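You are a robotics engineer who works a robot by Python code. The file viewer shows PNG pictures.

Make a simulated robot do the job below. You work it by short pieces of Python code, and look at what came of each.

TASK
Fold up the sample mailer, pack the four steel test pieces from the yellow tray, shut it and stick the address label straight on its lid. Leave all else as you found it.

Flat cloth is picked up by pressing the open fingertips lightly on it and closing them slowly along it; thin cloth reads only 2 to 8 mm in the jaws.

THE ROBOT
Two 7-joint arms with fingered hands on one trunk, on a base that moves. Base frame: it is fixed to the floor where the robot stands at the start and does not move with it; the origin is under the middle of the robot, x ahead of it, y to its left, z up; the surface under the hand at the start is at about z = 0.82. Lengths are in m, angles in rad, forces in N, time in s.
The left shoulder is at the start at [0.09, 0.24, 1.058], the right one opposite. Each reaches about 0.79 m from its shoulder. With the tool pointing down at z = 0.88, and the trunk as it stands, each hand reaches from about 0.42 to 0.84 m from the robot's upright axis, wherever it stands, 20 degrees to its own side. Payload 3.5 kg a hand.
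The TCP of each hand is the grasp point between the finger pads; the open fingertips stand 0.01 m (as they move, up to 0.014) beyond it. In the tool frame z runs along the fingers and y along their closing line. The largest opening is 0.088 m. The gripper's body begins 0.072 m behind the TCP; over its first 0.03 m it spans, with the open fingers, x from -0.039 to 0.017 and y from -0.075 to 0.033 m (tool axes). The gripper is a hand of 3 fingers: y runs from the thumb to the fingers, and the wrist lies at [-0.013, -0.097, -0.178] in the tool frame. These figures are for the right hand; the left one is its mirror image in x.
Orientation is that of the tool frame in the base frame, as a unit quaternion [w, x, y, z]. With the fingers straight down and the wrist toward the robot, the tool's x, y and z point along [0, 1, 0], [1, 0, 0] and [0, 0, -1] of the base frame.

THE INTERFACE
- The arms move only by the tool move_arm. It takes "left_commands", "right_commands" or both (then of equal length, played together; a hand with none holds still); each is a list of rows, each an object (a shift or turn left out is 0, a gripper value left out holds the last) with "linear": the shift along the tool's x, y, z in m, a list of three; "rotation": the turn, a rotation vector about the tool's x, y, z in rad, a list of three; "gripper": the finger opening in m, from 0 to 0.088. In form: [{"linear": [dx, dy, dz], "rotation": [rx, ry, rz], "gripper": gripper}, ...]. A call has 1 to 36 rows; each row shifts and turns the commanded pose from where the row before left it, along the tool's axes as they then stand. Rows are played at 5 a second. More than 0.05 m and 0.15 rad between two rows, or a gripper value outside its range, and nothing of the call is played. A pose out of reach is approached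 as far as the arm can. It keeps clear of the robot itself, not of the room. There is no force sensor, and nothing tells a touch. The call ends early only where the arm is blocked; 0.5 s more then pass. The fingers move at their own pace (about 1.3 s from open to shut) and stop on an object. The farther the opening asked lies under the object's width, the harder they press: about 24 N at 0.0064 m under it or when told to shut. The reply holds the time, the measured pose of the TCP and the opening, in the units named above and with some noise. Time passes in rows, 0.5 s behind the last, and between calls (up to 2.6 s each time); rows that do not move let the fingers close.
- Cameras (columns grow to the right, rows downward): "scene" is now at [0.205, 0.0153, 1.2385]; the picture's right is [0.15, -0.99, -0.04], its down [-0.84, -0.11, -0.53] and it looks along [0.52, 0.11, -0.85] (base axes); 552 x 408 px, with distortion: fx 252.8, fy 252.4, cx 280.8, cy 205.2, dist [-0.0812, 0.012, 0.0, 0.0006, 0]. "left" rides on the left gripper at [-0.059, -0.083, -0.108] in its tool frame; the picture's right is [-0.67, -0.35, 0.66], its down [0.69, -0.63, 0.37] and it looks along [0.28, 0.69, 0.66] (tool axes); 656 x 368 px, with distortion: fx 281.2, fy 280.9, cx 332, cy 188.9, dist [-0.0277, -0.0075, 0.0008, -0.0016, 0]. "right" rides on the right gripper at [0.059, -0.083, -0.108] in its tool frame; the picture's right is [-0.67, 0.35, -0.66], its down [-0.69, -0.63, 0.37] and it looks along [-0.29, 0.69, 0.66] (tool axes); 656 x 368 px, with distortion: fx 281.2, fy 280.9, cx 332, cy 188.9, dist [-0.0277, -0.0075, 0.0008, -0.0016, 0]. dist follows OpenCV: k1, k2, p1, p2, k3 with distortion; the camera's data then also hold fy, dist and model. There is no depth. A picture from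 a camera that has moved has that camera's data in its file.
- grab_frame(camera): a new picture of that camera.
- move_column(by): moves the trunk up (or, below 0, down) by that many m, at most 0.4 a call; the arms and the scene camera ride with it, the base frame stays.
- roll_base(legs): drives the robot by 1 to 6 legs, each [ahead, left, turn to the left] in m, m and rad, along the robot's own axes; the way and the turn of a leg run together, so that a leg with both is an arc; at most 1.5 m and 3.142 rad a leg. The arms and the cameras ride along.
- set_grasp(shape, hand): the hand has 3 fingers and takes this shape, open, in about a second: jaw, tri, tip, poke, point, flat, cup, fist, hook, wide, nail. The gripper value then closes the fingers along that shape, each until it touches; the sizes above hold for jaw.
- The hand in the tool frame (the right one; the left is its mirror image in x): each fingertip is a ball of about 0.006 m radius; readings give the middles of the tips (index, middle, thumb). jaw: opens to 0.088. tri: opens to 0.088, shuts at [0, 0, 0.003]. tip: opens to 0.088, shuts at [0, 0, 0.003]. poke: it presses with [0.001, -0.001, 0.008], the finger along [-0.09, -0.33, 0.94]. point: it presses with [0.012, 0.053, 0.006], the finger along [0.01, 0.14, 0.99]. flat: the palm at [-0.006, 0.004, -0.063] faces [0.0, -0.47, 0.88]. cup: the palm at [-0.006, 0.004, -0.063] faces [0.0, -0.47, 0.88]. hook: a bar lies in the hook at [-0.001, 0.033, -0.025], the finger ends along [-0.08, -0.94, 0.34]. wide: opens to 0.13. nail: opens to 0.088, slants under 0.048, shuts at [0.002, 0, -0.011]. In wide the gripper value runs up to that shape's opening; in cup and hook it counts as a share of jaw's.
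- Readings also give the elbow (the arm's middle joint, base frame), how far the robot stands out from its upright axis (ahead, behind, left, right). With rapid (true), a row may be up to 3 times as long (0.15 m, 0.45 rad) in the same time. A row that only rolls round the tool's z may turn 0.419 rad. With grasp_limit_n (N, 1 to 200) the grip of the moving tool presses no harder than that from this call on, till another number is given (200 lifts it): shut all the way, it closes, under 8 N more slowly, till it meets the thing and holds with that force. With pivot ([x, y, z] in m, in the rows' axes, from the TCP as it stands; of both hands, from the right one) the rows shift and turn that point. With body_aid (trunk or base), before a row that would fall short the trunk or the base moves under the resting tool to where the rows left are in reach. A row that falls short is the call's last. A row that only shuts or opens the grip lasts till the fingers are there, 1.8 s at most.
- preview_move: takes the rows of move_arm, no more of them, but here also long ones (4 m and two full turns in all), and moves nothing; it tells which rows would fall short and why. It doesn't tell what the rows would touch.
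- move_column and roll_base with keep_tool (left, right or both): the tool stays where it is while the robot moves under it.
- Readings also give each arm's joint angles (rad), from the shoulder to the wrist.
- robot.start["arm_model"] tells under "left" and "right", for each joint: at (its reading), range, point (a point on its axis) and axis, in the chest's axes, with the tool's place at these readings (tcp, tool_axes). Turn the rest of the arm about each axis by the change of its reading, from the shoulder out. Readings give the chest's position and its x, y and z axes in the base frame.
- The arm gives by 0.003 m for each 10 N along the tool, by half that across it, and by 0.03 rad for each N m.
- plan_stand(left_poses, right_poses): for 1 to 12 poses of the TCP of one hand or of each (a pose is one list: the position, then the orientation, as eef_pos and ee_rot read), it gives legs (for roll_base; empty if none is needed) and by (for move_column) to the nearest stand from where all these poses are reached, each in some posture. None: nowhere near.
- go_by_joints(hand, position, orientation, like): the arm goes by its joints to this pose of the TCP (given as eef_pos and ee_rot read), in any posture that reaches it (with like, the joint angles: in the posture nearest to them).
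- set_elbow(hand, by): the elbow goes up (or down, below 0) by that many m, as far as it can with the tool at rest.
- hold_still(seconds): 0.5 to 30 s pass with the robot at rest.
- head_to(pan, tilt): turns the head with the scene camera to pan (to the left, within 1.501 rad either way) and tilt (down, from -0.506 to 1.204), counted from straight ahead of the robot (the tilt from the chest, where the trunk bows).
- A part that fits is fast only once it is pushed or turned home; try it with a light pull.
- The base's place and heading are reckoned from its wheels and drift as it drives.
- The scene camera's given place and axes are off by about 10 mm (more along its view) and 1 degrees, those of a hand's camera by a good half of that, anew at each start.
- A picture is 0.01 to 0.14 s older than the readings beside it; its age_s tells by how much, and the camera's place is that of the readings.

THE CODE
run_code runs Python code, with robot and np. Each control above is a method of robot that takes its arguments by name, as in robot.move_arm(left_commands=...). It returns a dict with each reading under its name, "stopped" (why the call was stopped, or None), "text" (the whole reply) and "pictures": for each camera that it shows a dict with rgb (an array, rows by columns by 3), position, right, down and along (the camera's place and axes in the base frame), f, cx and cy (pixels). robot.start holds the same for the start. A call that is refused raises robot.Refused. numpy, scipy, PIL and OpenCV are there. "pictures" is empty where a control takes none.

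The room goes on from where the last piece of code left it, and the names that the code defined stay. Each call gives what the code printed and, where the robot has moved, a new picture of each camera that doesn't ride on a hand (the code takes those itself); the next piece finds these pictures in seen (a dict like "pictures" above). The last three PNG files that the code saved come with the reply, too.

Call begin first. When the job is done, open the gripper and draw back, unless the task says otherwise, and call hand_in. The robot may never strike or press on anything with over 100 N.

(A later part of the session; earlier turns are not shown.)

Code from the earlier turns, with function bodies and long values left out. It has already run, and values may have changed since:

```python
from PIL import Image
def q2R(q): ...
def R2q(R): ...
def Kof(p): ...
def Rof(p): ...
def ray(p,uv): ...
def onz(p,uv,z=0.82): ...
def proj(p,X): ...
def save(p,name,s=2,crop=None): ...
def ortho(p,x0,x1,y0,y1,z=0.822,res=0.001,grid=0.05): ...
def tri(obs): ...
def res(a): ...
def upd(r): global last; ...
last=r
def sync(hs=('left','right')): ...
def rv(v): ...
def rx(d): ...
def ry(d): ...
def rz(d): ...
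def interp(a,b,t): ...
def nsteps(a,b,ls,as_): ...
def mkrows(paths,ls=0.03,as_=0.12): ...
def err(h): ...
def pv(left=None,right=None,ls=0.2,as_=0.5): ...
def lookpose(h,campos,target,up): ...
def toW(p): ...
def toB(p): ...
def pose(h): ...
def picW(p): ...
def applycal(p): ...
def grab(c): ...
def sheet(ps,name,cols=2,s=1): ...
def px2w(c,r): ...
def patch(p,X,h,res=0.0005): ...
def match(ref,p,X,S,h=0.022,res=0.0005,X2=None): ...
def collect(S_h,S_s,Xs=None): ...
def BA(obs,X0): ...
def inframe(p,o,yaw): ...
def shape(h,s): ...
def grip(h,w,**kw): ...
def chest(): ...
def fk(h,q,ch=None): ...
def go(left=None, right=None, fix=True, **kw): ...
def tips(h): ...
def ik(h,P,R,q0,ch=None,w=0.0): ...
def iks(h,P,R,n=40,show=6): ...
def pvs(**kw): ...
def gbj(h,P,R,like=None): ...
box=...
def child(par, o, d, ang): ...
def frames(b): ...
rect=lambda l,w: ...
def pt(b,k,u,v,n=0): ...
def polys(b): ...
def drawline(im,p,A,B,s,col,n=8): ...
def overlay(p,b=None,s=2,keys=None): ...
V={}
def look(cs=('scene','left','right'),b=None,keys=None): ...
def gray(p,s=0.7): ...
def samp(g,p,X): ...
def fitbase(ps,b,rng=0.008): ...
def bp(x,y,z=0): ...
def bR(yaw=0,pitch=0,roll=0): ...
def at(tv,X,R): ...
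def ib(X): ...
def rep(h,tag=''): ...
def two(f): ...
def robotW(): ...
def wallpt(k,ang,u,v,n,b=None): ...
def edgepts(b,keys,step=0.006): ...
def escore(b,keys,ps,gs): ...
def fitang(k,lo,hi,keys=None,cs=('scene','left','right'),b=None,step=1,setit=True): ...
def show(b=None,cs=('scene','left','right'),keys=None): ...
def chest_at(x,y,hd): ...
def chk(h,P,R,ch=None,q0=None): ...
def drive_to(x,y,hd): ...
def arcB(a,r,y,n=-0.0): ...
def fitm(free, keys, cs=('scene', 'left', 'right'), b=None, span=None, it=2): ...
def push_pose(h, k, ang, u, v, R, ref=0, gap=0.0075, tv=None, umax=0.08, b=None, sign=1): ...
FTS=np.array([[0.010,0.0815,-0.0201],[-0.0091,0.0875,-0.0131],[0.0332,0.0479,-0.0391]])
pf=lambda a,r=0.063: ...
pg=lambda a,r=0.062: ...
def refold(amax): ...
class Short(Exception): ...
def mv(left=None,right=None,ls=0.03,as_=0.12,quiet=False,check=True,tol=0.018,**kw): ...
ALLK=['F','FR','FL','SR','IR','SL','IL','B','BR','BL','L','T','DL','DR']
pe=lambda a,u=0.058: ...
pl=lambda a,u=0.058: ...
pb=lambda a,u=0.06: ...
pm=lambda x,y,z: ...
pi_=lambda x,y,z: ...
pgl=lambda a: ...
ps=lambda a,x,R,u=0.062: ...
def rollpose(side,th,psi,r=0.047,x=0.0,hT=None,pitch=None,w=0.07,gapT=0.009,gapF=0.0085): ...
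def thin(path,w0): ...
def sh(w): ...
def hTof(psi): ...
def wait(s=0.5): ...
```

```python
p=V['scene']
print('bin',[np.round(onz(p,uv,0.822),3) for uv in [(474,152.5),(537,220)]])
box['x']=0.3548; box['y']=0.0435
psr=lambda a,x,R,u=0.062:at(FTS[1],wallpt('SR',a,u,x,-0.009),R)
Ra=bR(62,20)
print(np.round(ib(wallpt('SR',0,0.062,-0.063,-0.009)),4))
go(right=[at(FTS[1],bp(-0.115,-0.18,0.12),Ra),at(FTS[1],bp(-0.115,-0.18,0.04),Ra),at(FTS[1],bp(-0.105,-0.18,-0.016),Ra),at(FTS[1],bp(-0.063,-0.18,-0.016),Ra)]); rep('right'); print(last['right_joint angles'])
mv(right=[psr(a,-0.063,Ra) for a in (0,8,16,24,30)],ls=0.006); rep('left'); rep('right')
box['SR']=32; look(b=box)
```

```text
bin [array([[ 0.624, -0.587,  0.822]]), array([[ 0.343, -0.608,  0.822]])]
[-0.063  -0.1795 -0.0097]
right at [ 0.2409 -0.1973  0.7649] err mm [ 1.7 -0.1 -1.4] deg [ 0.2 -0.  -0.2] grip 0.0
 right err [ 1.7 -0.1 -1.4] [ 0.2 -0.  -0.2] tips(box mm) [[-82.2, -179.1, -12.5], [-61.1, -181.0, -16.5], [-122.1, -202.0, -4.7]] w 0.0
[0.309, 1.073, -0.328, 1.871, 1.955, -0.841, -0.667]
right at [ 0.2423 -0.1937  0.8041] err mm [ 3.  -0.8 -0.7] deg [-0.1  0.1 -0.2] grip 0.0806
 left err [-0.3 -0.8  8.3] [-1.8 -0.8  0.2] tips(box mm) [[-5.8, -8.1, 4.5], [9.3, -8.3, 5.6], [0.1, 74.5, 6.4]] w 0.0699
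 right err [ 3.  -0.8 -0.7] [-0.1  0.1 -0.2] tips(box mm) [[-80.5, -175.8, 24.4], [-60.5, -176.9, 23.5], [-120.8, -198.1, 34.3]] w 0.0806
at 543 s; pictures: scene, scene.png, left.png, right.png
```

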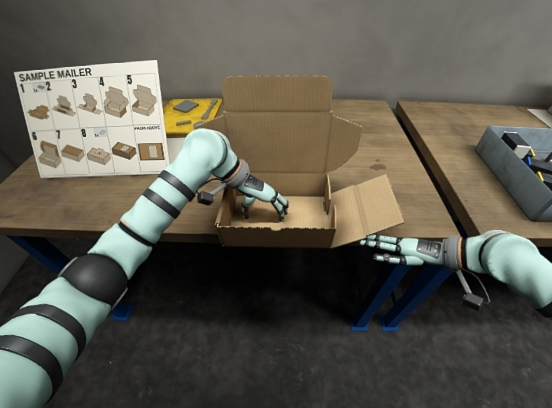

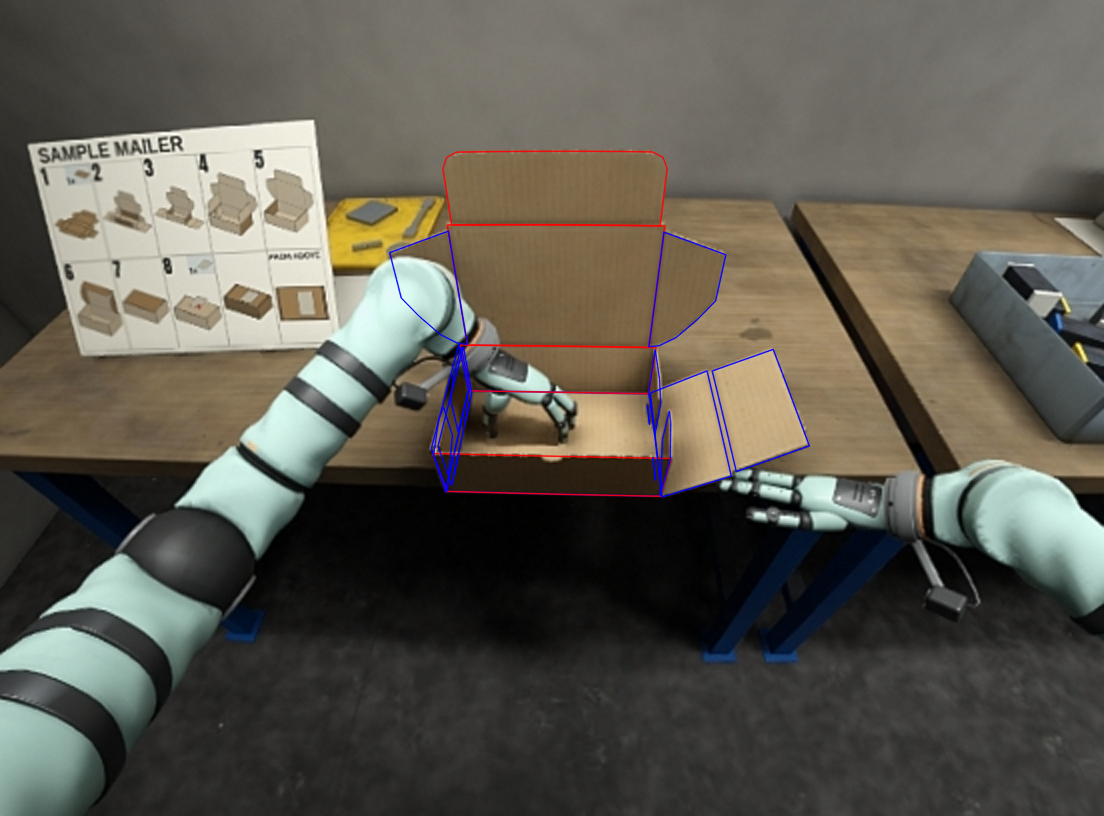

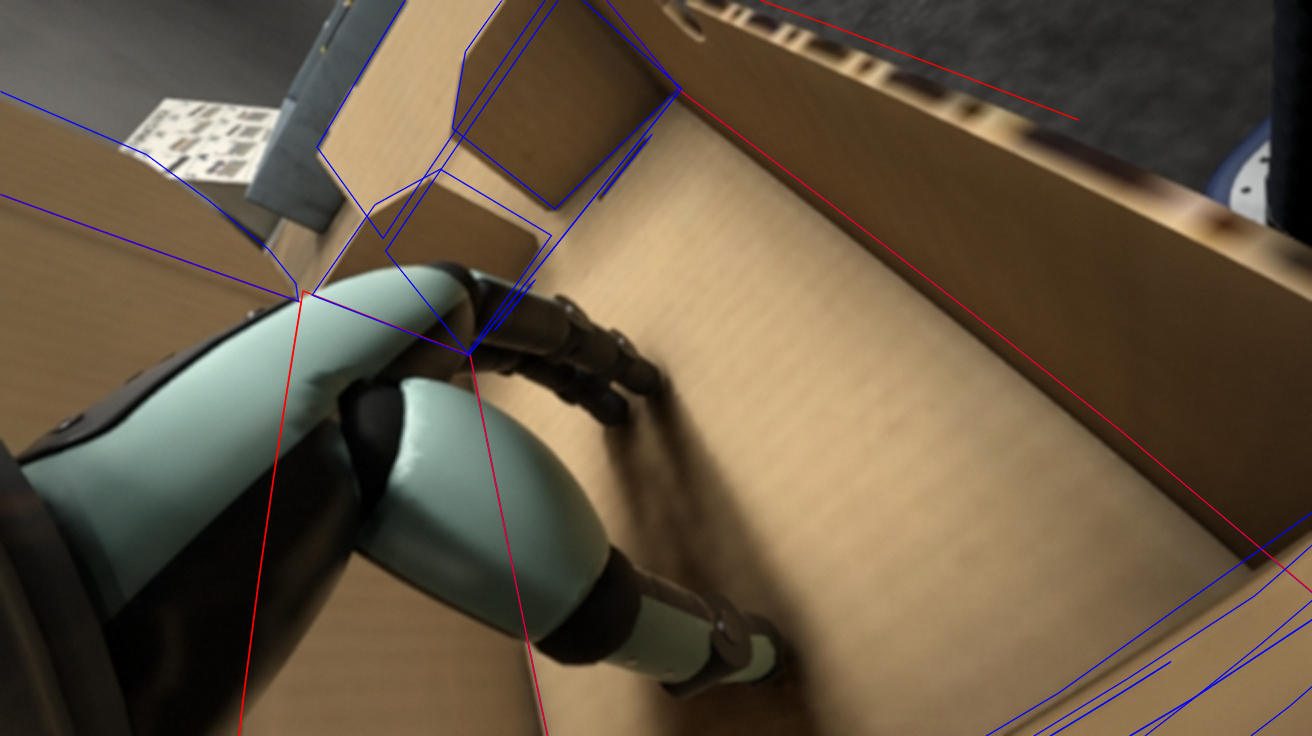

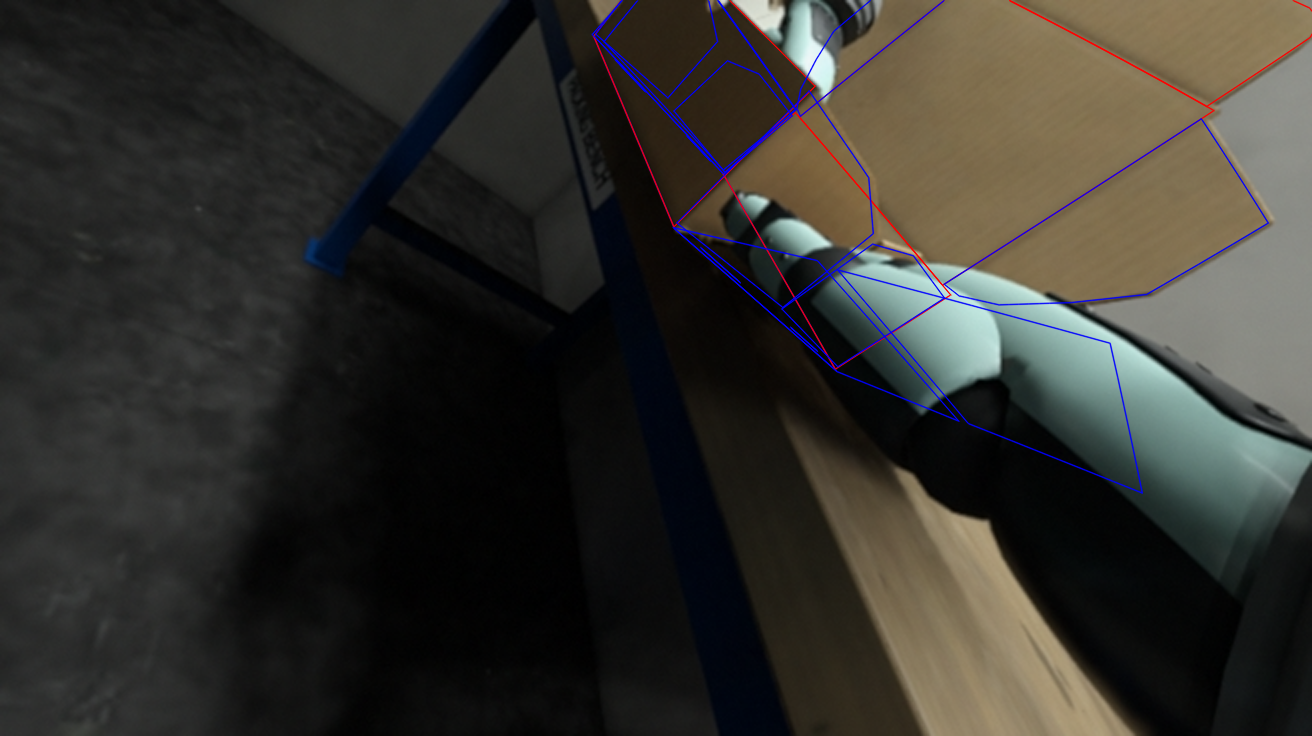

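```python
path=[psr(a,x,bR(yw,pt_)) for a,x,yw,pt_ in ((38,-0.058,63,18),(46,-0.048,65,15),(54,-0.036,68,12),(62,-0.024,70,10),(70,-0.014,72,8),(78,-0.01,72,8),(85,-0.01,72,8),(90,-0.01,72,8))]
mv(right=path,ls=0.006); rep('left'); rep('right')
look(); fitang('SR',75,100,['SR','IR']); fitm(['x','y','yaw','F','B','FR','BR'],ALLK); show(box)
```

```text
right at [ 0.3049 -0.1606  0.8618] err mm [ 1.7 -1.4  1.2] deg [ 0.3 -0.3 -0.4] grip 0.0
 left err [-0.4 -1.1  8.2] [-1.7 -0.8  0.2] tips(box mm) [[-5.8, -8.4, 4.3], [9.3, -8.6, 5.5], [0.1, 74.2, 6.4]] w 0.0694
 right err [ 1.7 -1.4  1.2] [ 0.3 -0.3 -0.4] tips(box mm) [[-27.4, -127.6, 72.9], [-7.5, -128.6, 62.8], [-63.3, -156.5, 84.8]] w 0.0
SR [(91.0, 777), (75.0, 543)] median 570
{'x': 0.3548, 'y': 0.0435, 'yaw': -1.1473, 'F': 85.4, 'B': 89.0, 'FR': 91.7, 'BR': 92.8} 3984
at 548 s; pictures: scene, scene.png, left.png, right.png
```

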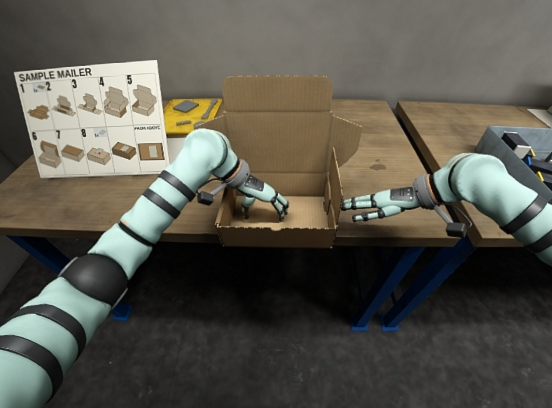

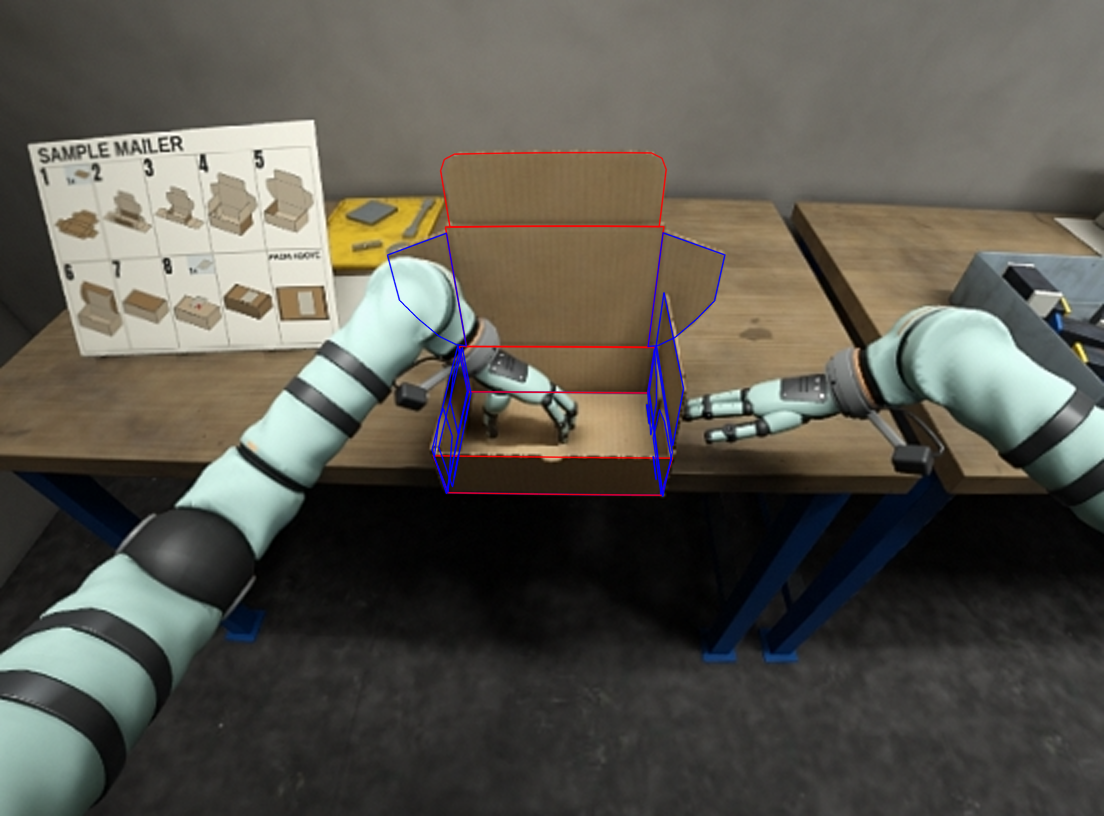

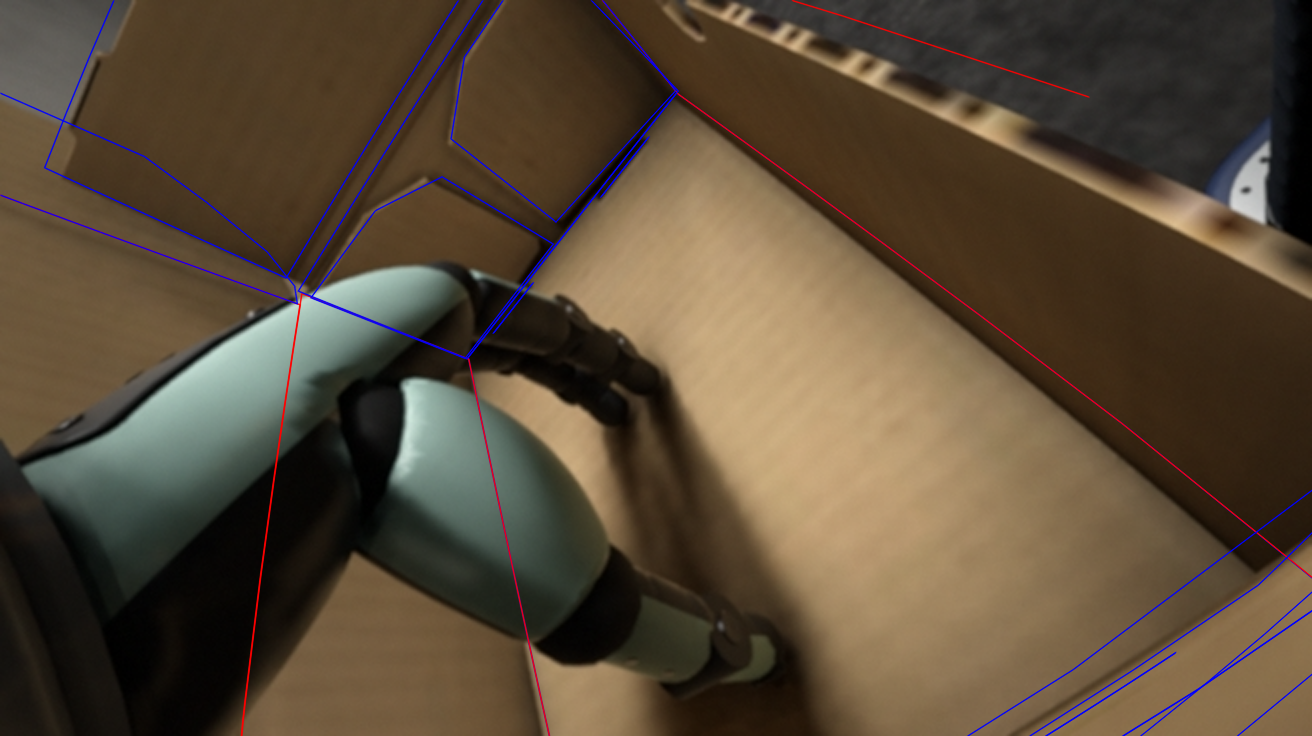

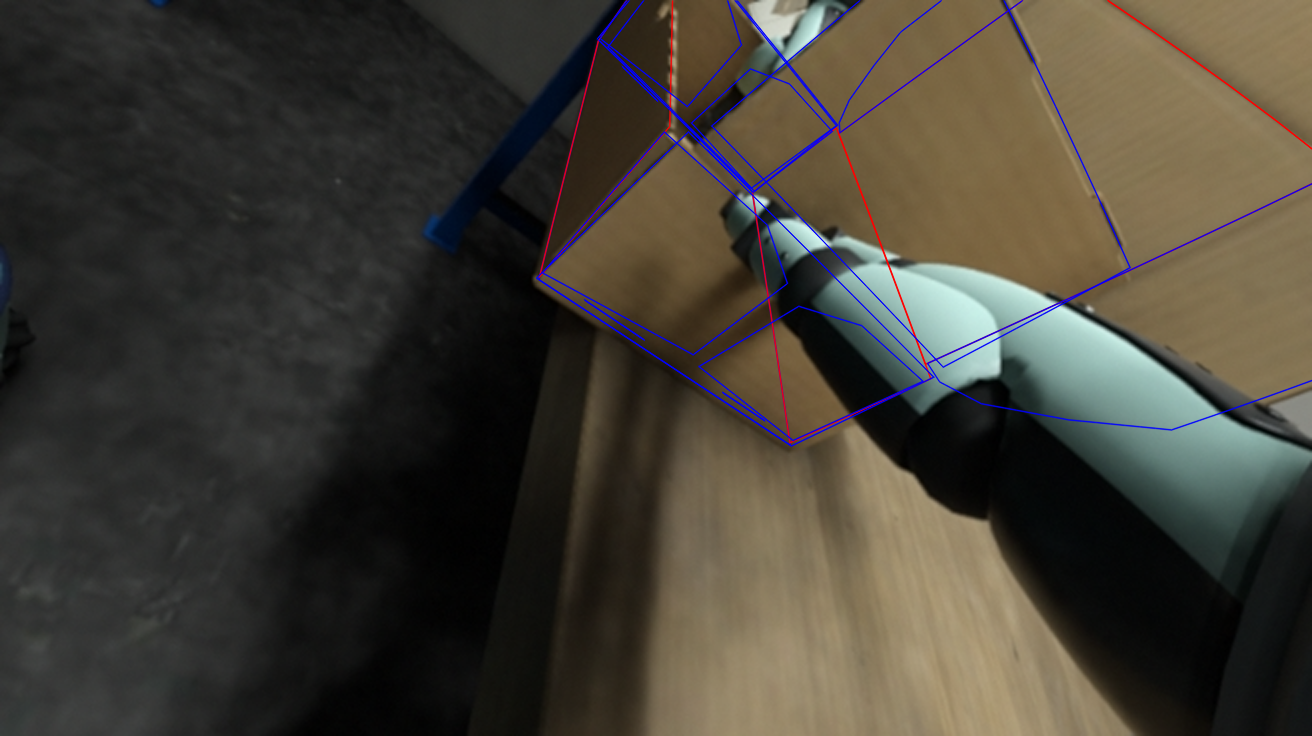

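```python
box['yaw']=-1.8
Rq=bR(72,8)
mv(right=[psr(a,-0.01,Rq) for a in (80,70,60,50,42)]+[at(FTS[1],bp(-0.01,-0.26,0.07),Rq)],ls=0.012,quiet=True)
go(right=(bp(-0.01,-0.27,0.11),bR(90,30)))
print(last['right_joint angles'], toW(np.array(last['right_elbow'])) if 'right_elbow' in last else [k for k in last])
shape('right','jaw'); grip('right',0.07)
look(); fitang('SR',35,80,['SR','IR']); fitm(['x','y','F','B','FR','BR','SR','IR'],ALLK); show(box)
```

```text
right at [ 0.3362 -0.2264  0.9343] err mm [-0.2 -0.3 -0.2] deg [0.3 0.  0.2] grip 0.0806
[0.963, 0.974, -0.295, 1.168, 2.773, -1.881, -0.695] [ 0.0602 -0.4015  0.9867]
right at [ 0.336  -0.2261  0.9343] err mm [-0.3 -0.1 -0.2] deg [0.3 0.  0.2] grip 0.0709
SR [(49.0, 832), (70.0, 523), (78.0, 506)] median 495
{'x': 0.3555, 'y': 0.0449, 'F': 84.7, 'B': 89.0, 'FR': 93.1, 'BR': 92.1, 'SR': 48.3, 'IR': 0.0} 5168
at 556 s; pictures: scene, scene.png, left.png, right.png
```

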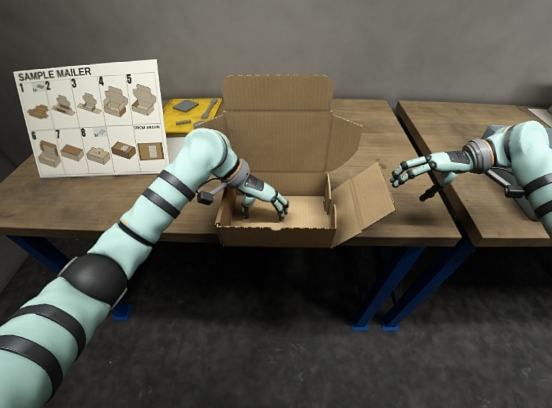

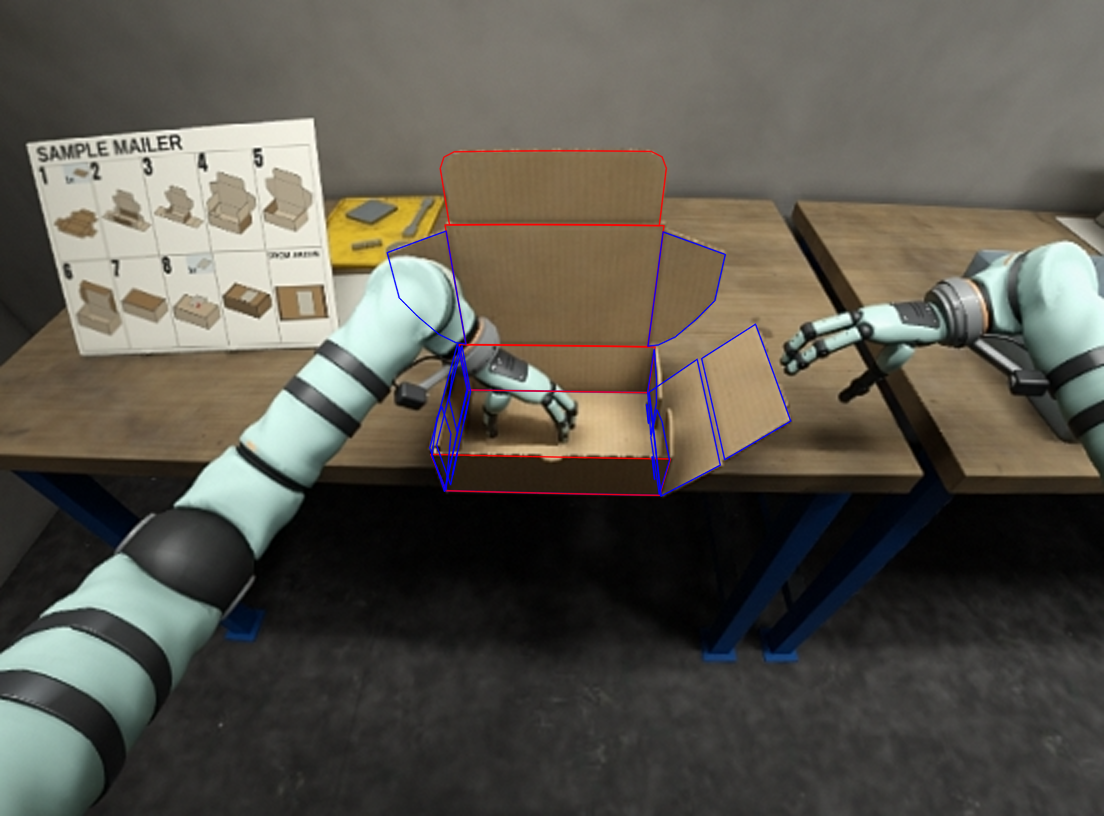

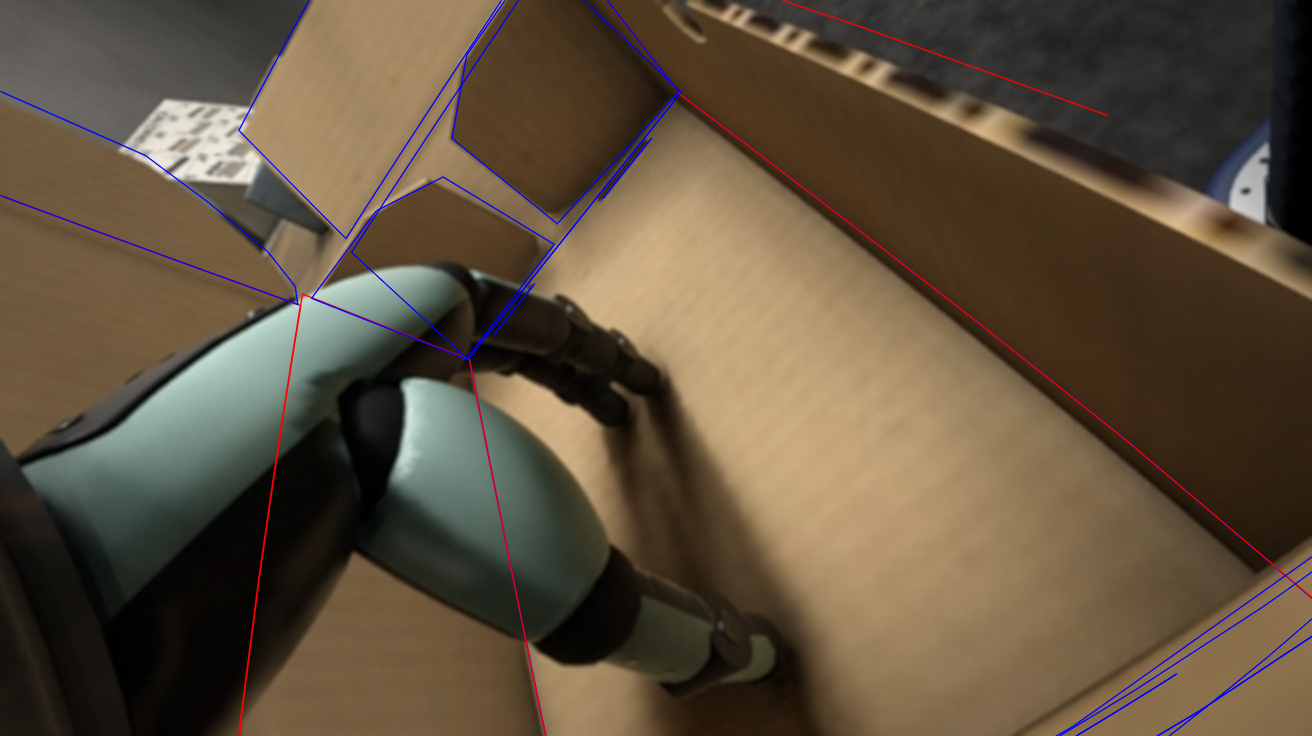

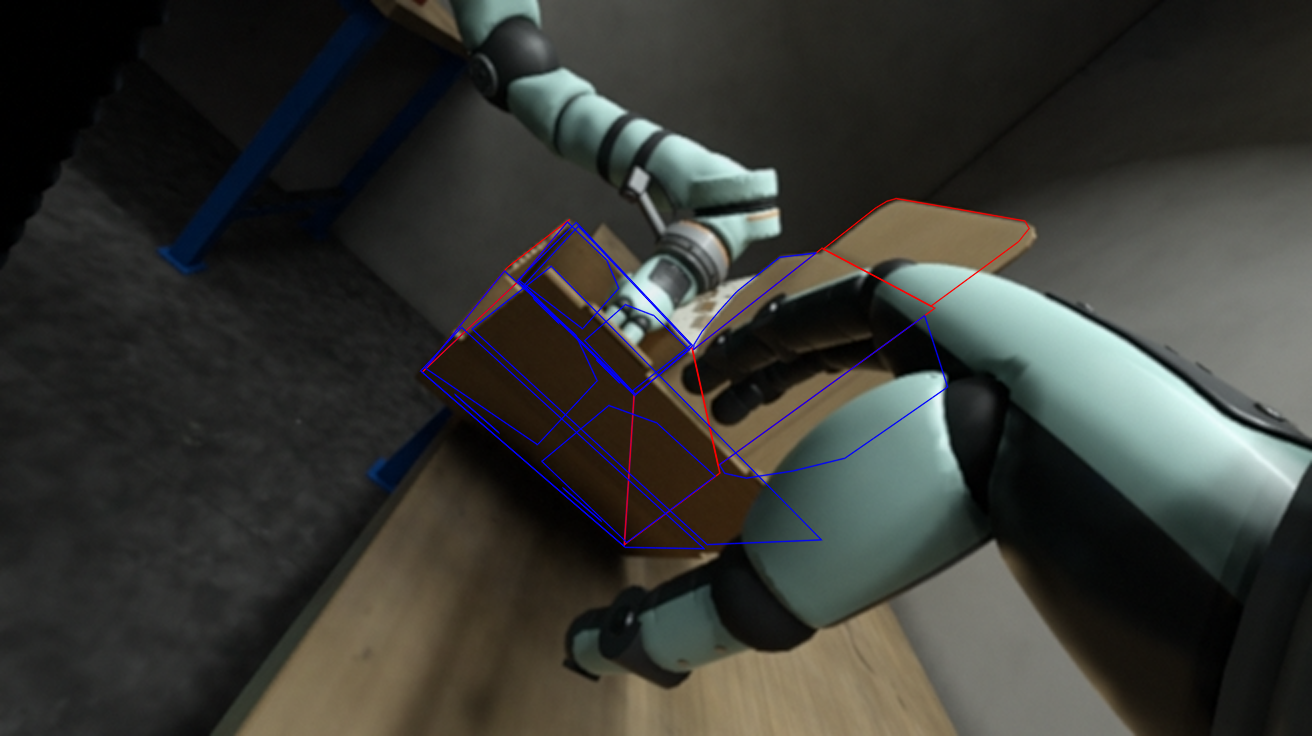

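```python
box['y']=0.044
pA=[rollpose('R',th,0,pitch=42) for th in (42,48,55,62,69,76,83,88)]+[rollpose('R',90,p,pitch=42) for p in (5,15,25,35,45)]
P0,R0_,_=pA[0]
go(right=[(bp(0,-0.285,0.09),bR(90,36)),(P0+rz(box['yaw'])@np.array([0,-0.02,0.005]),R0_),(P0,R0_)]); rep('right'); print(last['right_joint angles'])
mv(right=[w[:2] for w in pA[1:]],ls=0.007); rep('left'); rep('right')
look(); box['IR']=45; box['SR']=90; fitang('SR',75,100,['SR','IR']); fitang('IR',20,70); show(box)
```

```text
right at [ 0.347  -0.2108  0.8775] err mm [-0.6 -2.6 -1.8] deg [-0.  -0.1 -0. ] grip 0.0712
 right err [-0.6 -2.6 -1.8] [-0.  -0.1 -0. ] tips(box mm) [[-5.7, -221.8, 78.5], [8.9, -222.4, 78.0], [-0.8, -284.0, 22.3]] w 0.0712
[0.897, 0.682, 0.017, 0.965, 2.683, -2.091, -0.717]
right at [ 0.3498 -0.0778  0.9186] err mm [-2.  -1.4 -1.8] deg [ 0.2 -0.1 -0. ] grip 0.0705
 left err [-0.6 -1.3  8.4] [-1.5 -0.7  0.1] tips(box mm) [[-6.8, -9.1, 4.5], [8.2, -9.3, 5.6], [-0.7, 73.5, 6.7]] w 0.0697
 right err [-2.  -1.4 -1.8] [ 0.2 -0.1 -0. ] tips(box mm) [[-7.1, -88.9, 119.7], [6.8, -90.0, 118.6], [-2.2, -150.8, 63.3]] w 0.0705
SR [(87.0, 871), (81.0, 624)] median 593
IR [(47.0, 556), (21.0, 349), (32.0, 317)] median 303
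at 564 s; pictures: scene, scene.png, left.png, right.png
```

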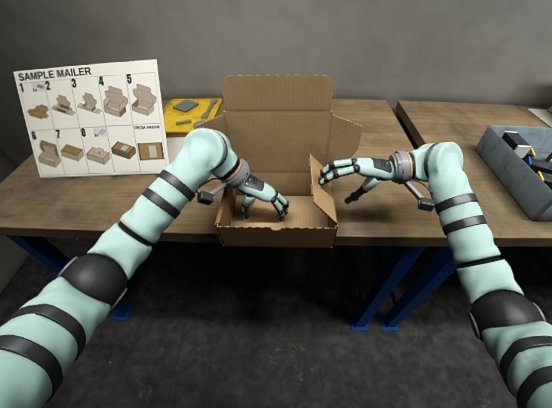

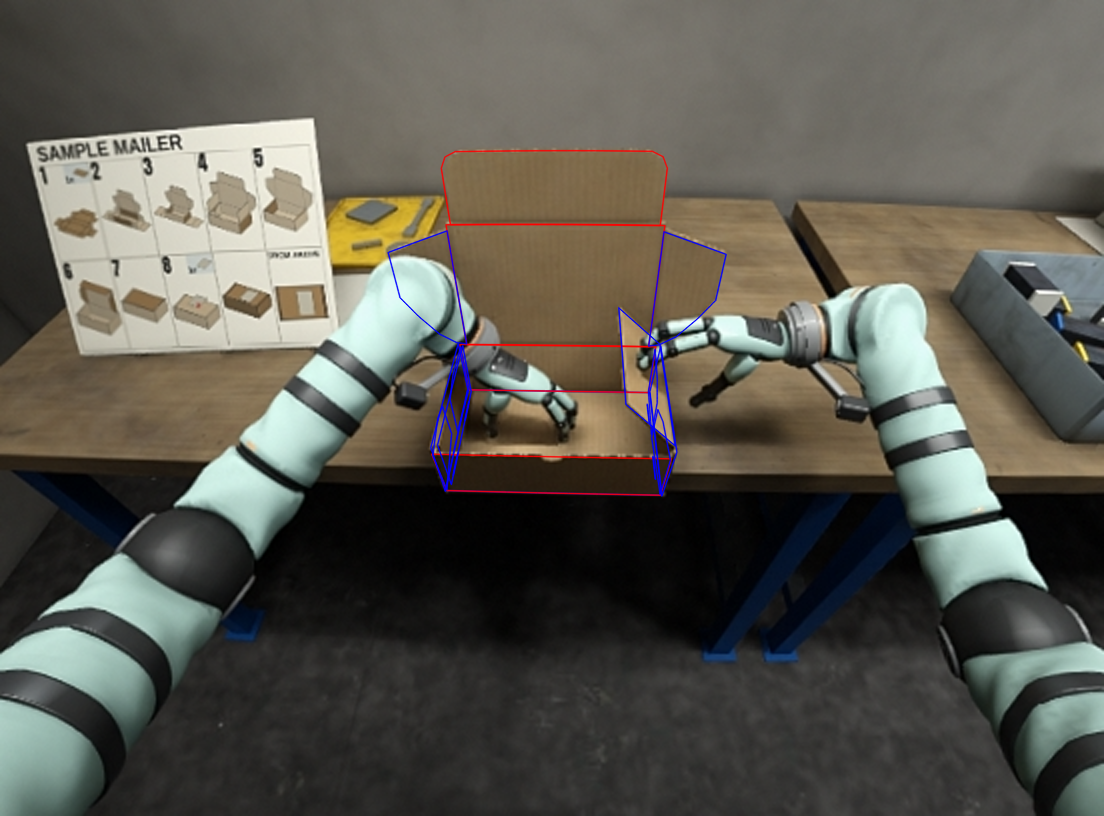

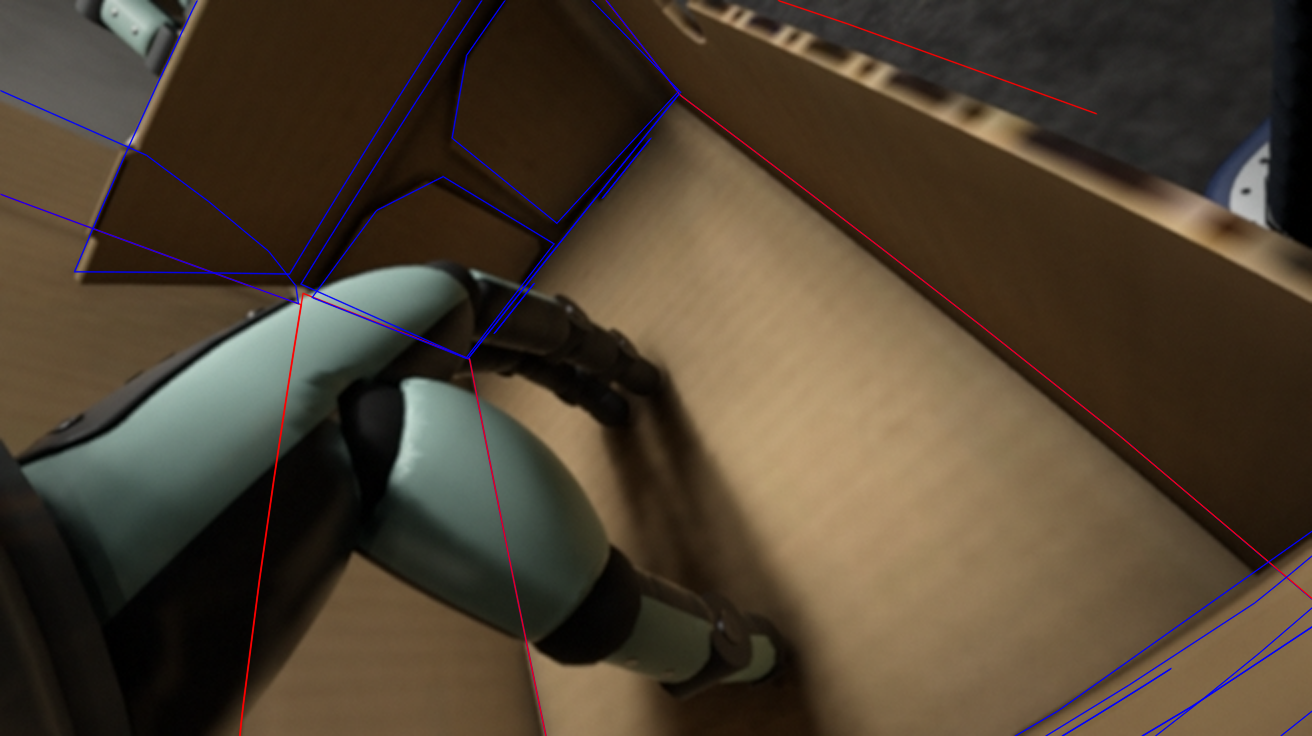

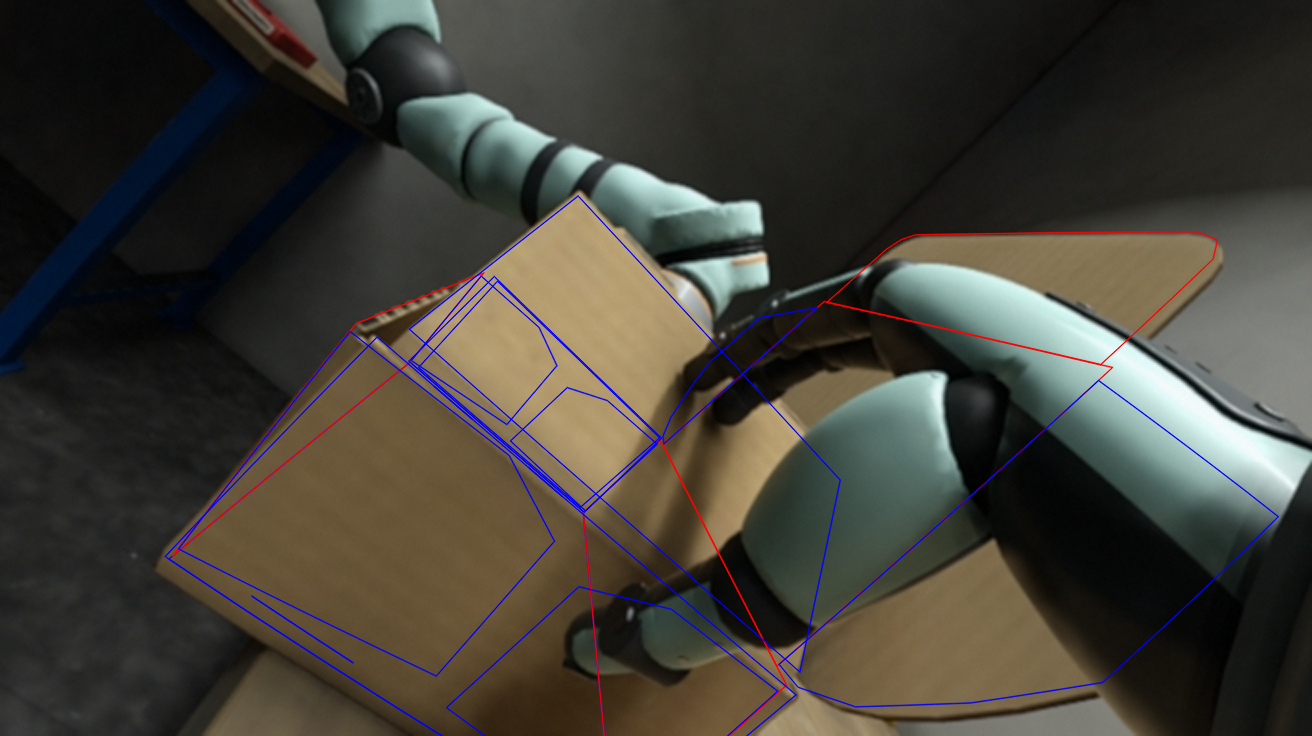

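```python
path=[rollpose('R',90,55,pitch=42),rollpose('R',90,65,pitch=42)]+[rollpose('R',90,a,hT=hTof(a),gapT=0.009) for a in (75,82.5,90)]
mv(right=thin(path,0.07),ls=0.012,as_=0.08); rep('right')
box['IR']=90; V['scene']=grab('scene'); save(V['scene'],'a.png',s=8,crop=(265,155,365,255))
path=[rollpose('R',90,a,hT=hTof(a),gapT=0.0095) for a in (97.5,105,112.5,120)]
mv(right=thin(path,last['right_gripper_width']),ls=0.012,as_=0.08)
box['IR']=120; box['SR']=90; look(b=None); rep('left'); rep('right'); save(V['scene'],'scene.png',s=8,crop=(265,155,365,255)); Image.open('a.png').save('a.png')
```

```text
right at [ 0.3518 -0.0546  0.8961] err mm [-0.7 -0.6 -0.1] deg [ 0.3  0.1 -0. ] grip 0.0653
 right err [-0.7 -0.6 -0.1] [ 0.3  0.1 -0. ] tips(box mm) [[-5.8, -62.2, 92.1], [8.3, -66.8, 90.2], [-0.6, -130.9, 47.9]] w 0.0653
right at [ 0.3506 -0.0555  0.881 ] err mm [-1.8 -1.6 -0.6] deg [ 0.3 -0.2 -0. ] grip 0.0452
 left err [-0.8 -1.1  7.9] [-1.6 -0.6  0.2] tips(box mm) [[-5.4, -8.3, 3.8], [7.9, -8.2, 4.8], [-0.9, 73.7, 6.1]] w 0.0694
 right err [-1.8 -1.6 -0.6] [ 0.3 -0.2 -0. ] tips(box mm) [[-6.1, -71.4, 62.0], [6.7, -71.0, 62.3], [-1.4, -126.7, 45.0]] w 0.0452
at 567 s; pictures: scene, right.png, scene.png, a.png
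```

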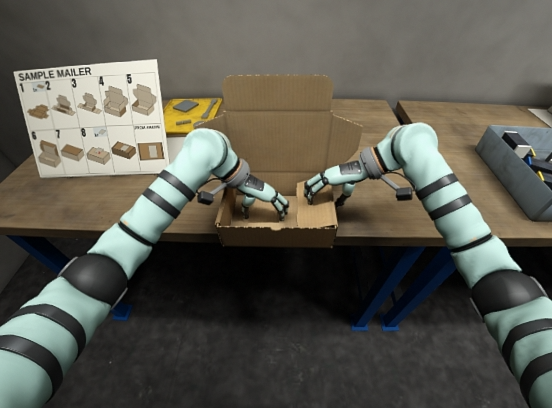

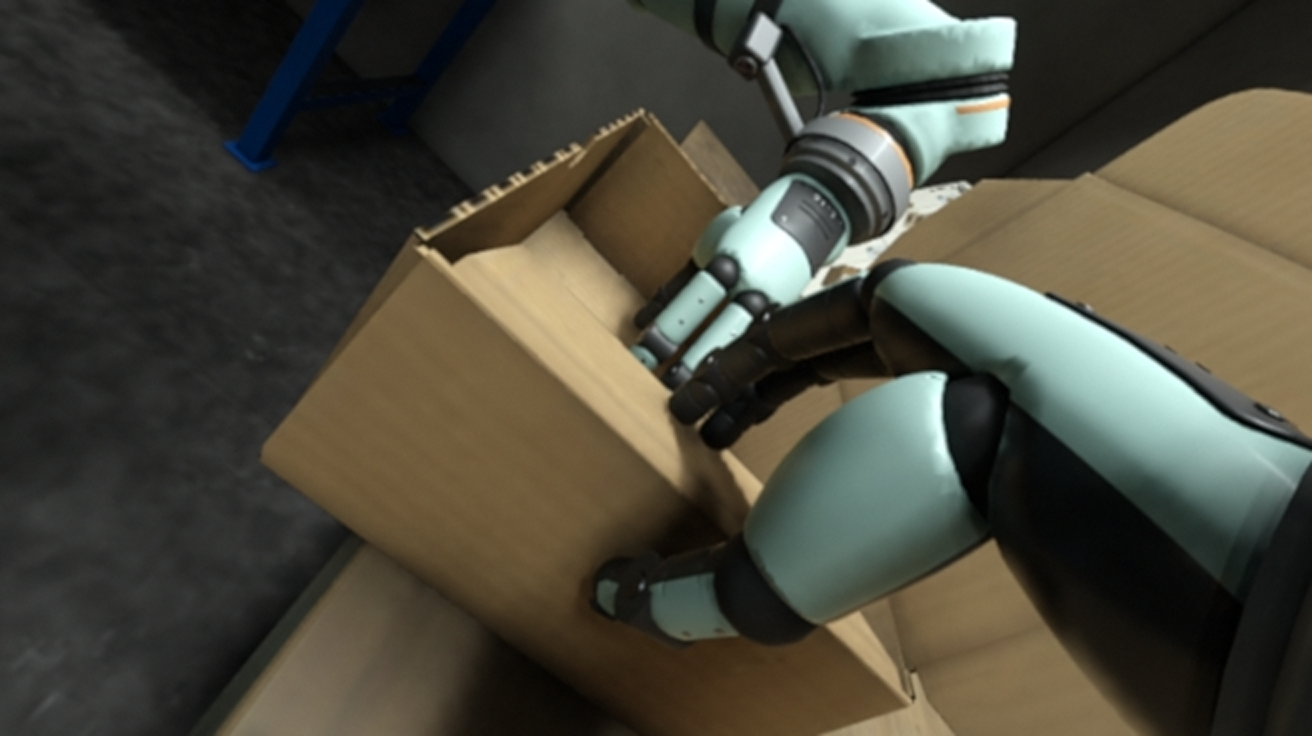

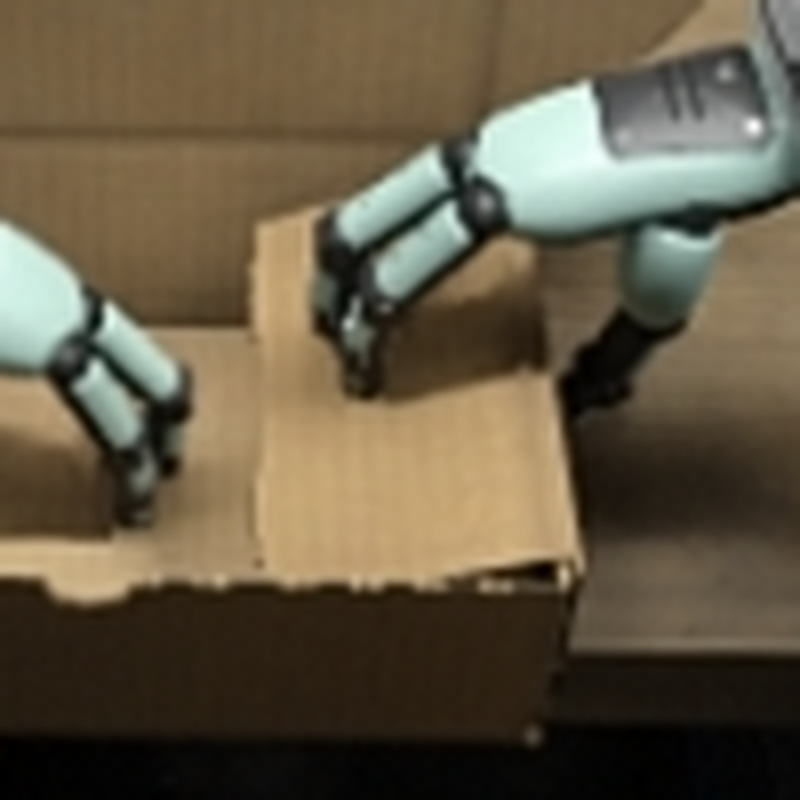

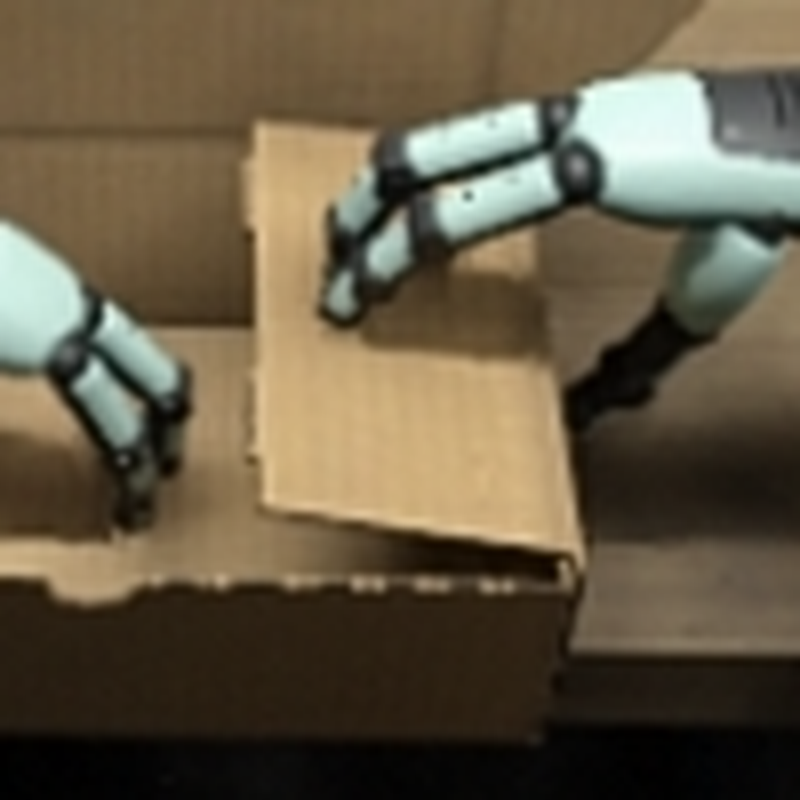

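```python
path=[rollpose('R',90,a,hT=hTof(a),gapT=0.010) for a in (127.5,135,141,147,153,159,165)]
mv(right=thin(path,last['right_gripper_width']),ls=0.012,as_=0.08); rep('right')
R=bR(90,0)
mv(right=[(bp(0,-0.111,0.036),R,0.019),(bp(0,-0.112,0.036),R,0.012)],ls=0.012,as_=0.08,grasp_limit_n=200); wait(0.5); rep('right'); rep('left')
look(b=None); save(V['scene'],'scene.png',s=8,crop=(265,155,365,255))
```

```text
right at [ 0.3516 -0.0643  0.8608] err mm [-0.4  0.9 -1. ] deg [-0.   0.2 -0.2] grip 0.0329
 right err [-0.4  0.9 -1. ] [-0.   0.2 -0.2] tips(box mm) [[-5.2, -86.2, 32.2], [8.2, -85.4, 33.7], [-1.4, -126.2, 36.0]] w 0.0329
right at [ 0.3512 -0.0676  0.8599] err mm [-0.8  0.3 -0.6] deg [-0.1  0.1 -0.1] grip 0.0224
 right err [-0.9 -0.2 -0.6] [ 0.   0.2 -0.1] tips(box mm) [[-5.6, -95.8, 32.6], [8.8, -96.6, 32.6], [-1.2, -125.7, 33.1]] w 0.0208
 left err [-0.7 -1.2  8.1] [-1.6 -0.7  0.2] tips(box mm) [[-5.4, -8.5, 4.0], [8.0, -8.3, 5.0], [-0.8, 73.5, 6.3]] w 0.0696
at 571 s; pictures: scene, left.png, right.png, scene.png
```

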